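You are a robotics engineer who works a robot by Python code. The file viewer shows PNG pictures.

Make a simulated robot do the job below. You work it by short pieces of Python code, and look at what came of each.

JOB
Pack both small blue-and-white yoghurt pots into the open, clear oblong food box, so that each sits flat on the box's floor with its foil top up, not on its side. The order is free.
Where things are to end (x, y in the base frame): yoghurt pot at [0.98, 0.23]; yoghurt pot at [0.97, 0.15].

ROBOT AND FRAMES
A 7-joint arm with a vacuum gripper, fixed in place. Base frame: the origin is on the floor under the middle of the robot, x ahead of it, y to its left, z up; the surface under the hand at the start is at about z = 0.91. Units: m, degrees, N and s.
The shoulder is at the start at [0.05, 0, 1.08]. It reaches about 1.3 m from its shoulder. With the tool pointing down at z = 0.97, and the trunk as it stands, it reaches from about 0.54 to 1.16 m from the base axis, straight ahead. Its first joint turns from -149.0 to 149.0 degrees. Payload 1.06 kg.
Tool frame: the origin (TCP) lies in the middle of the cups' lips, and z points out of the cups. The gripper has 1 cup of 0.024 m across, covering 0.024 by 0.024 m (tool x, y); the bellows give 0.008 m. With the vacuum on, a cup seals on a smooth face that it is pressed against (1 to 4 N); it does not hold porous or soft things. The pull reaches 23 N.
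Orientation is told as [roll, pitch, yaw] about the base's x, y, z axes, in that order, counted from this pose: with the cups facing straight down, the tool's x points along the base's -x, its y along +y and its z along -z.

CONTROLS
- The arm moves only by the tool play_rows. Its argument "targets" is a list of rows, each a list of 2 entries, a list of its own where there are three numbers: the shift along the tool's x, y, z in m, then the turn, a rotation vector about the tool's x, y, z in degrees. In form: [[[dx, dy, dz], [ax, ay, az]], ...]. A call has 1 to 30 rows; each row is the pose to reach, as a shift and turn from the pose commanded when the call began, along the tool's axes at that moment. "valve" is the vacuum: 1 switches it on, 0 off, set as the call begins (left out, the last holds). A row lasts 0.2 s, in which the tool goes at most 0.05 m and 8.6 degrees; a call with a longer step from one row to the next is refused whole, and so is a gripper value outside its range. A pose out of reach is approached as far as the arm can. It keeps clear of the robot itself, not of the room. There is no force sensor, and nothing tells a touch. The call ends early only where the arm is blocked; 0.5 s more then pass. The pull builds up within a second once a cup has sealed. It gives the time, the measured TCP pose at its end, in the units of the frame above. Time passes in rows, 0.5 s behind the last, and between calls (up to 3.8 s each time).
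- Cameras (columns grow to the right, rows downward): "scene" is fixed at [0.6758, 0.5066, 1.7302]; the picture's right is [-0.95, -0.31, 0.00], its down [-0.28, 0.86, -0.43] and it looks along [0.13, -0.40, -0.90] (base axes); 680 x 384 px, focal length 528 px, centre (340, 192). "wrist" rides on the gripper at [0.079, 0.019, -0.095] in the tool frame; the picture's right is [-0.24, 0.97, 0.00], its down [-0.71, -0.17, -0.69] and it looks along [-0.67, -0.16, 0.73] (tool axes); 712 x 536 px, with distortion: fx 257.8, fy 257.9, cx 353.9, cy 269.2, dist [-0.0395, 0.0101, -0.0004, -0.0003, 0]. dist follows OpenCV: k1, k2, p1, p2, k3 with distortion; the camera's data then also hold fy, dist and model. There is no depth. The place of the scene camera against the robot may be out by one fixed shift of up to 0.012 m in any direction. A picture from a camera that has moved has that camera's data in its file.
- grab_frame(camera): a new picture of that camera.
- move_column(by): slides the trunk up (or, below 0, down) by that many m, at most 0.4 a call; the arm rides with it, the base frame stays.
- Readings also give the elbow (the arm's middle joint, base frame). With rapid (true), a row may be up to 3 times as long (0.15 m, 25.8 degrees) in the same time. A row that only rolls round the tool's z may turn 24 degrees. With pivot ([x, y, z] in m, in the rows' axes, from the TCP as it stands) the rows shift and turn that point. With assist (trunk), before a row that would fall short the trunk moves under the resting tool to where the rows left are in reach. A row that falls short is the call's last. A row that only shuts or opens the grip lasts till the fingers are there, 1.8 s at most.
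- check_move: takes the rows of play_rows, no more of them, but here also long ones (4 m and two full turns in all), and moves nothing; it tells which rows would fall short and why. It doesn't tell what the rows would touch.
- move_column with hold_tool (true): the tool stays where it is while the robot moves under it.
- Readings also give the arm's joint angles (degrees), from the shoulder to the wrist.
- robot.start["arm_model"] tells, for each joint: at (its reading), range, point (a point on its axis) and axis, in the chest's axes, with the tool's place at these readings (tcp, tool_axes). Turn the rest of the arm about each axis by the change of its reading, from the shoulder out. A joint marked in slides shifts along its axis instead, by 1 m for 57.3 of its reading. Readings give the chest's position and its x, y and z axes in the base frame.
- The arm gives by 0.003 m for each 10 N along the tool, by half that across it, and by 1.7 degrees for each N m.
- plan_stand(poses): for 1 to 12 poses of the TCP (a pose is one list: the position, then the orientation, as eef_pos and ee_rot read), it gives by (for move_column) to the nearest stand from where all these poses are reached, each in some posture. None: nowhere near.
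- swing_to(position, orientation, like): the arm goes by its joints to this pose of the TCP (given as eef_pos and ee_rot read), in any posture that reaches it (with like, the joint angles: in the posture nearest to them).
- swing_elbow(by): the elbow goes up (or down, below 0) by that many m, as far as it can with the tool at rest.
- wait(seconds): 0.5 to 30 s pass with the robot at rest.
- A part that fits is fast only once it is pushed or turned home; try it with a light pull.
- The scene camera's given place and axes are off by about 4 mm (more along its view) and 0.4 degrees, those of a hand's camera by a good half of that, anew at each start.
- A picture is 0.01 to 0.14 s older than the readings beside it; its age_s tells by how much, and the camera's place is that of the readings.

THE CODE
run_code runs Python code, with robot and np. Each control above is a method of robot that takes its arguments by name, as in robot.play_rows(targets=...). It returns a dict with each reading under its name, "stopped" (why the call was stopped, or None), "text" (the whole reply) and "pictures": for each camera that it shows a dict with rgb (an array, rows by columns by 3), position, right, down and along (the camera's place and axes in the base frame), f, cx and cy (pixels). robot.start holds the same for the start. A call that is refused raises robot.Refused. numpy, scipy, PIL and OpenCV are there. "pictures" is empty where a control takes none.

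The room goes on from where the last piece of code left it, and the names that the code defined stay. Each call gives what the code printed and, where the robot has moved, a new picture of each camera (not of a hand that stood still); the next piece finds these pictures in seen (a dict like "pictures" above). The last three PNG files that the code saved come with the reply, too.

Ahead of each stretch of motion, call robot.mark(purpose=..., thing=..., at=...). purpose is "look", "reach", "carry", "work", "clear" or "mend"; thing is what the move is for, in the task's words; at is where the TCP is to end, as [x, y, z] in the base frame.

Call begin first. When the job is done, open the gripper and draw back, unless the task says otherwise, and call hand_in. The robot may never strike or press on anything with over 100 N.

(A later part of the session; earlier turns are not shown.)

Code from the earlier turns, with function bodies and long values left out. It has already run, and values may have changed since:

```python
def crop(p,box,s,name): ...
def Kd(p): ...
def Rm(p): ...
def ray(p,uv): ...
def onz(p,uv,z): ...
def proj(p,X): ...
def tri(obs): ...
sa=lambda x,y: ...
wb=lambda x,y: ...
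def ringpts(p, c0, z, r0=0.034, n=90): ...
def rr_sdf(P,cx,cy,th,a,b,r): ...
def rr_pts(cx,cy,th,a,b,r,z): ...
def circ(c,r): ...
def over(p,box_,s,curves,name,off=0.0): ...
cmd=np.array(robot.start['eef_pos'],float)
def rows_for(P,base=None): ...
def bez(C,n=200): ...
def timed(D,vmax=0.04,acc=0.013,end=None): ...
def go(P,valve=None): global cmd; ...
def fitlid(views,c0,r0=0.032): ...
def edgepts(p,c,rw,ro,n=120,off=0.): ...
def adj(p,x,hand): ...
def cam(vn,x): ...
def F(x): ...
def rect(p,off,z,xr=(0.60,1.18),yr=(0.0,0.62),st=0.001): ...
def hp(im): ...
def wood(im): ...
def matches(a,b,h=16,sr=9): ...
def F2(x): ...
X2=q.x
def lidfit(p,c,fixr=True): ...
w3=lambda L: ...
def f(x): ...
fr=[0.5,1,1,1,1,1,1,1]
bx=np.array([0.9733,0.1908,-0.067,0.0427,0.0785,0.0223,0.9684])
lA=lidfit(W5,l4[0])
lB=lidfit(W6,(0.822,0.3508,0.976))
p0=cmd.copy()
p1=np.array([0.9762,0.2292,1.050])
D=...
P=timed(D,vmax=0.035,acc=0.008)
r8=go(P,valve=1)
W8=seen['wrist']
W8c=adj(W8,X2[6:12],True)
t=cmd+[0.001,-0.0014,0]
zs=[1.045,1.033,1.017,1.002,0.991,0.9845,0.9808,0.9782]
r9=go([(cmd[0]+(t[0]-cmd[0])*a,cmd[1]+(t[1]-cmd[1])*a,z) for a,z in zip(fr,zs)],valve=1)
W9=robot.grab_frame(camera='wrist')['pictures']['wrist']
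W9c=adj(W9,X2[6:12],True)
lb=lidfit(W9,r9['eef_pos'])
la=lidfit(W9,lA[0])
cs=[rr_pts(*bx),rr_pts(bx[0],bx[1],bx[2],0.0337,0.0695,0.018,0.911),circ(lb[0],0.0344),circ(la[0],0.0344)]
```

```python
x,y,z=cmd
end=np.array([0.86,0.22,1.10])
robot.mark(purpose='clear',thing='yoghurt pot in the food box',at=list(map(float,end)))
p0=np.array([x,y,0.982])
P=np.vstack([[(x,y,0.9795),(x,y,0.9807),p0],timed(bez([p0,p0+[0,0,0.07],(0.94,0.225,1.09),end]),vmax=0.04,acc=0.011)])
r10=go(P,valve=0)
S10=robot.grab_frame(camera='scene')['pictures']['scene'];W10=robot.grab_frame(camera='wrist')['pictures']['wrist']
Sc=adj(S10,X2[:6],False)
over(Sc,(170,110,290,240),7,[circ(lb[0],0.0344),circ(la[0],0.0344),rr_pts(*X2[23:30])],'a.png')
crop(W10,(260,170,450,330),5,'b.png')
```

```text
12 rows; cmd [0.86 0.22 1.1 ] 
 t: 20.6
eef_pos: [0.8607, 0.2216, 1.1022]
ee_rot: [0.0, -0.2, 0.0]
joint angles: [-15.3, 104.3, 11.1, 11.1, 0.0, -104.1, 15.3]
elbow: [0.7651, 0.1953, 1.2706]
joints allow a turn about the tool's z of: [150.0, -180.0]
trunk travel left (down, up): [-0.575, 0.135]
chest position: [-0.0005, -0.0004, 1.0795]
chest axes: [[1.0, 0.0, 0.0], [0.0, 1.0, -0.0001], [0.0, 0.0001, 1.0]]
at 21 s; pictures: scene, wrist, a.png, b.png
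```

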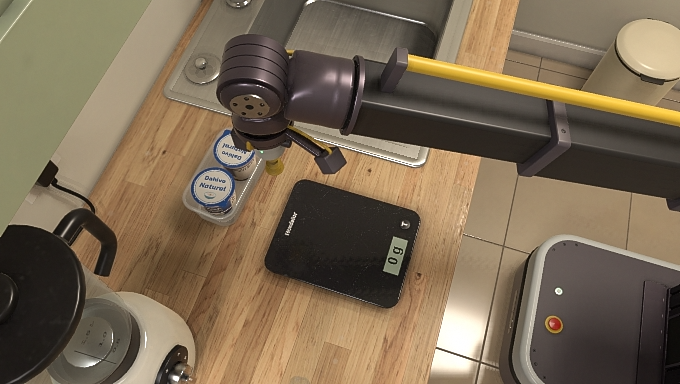

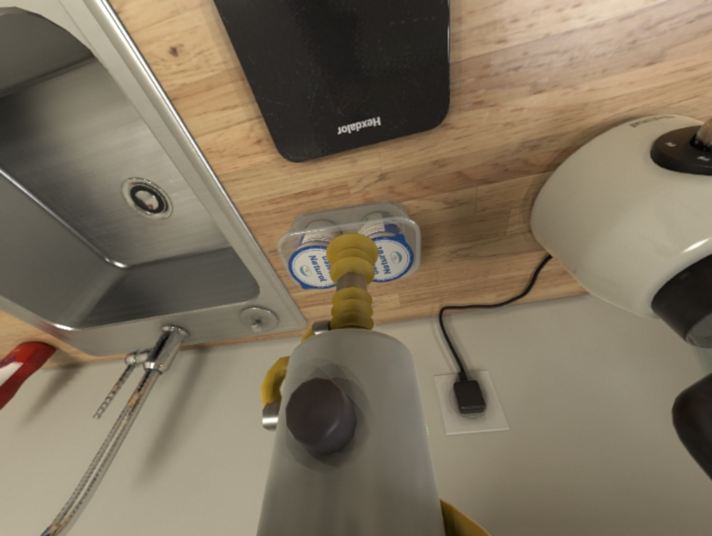

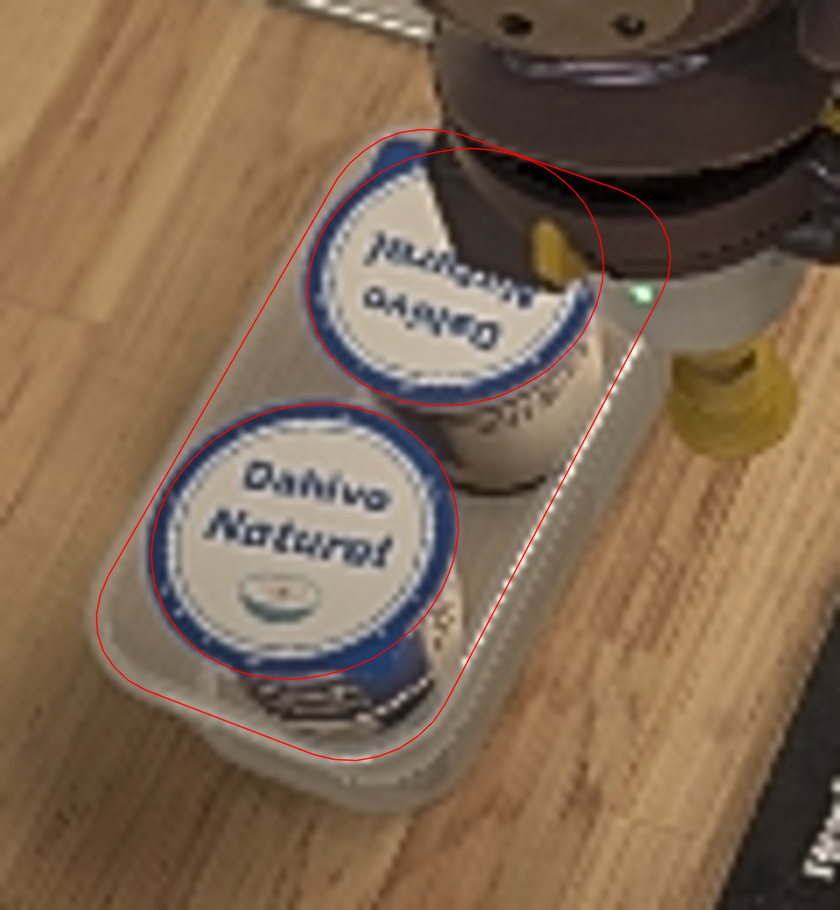

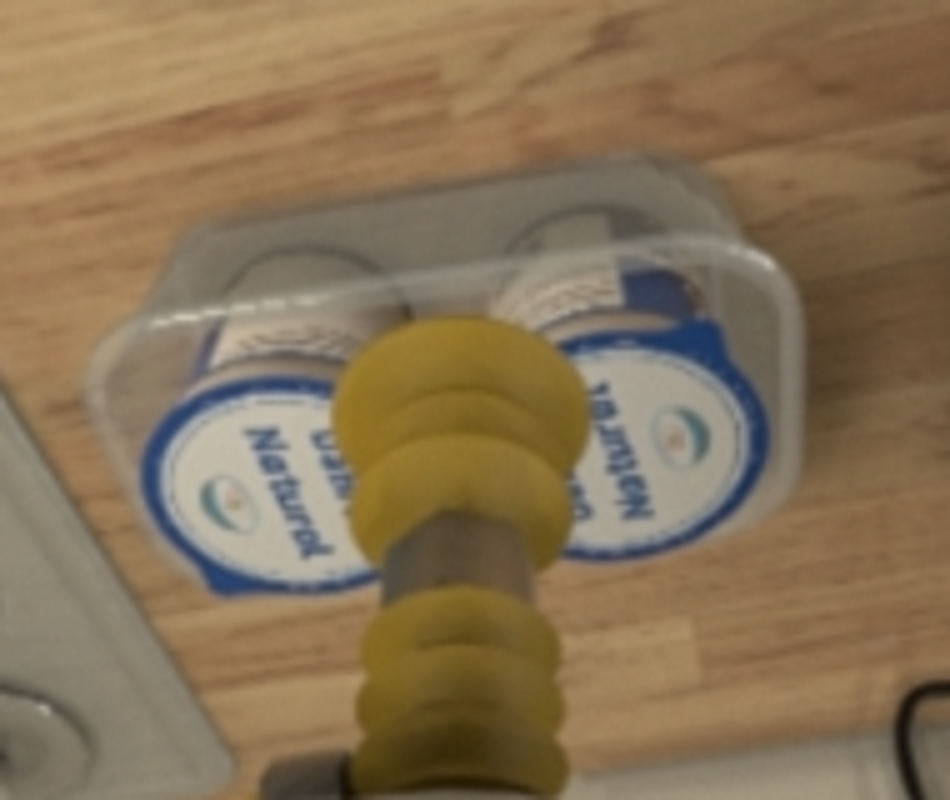

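Request:
hand_in()

```text
Handed in.
```

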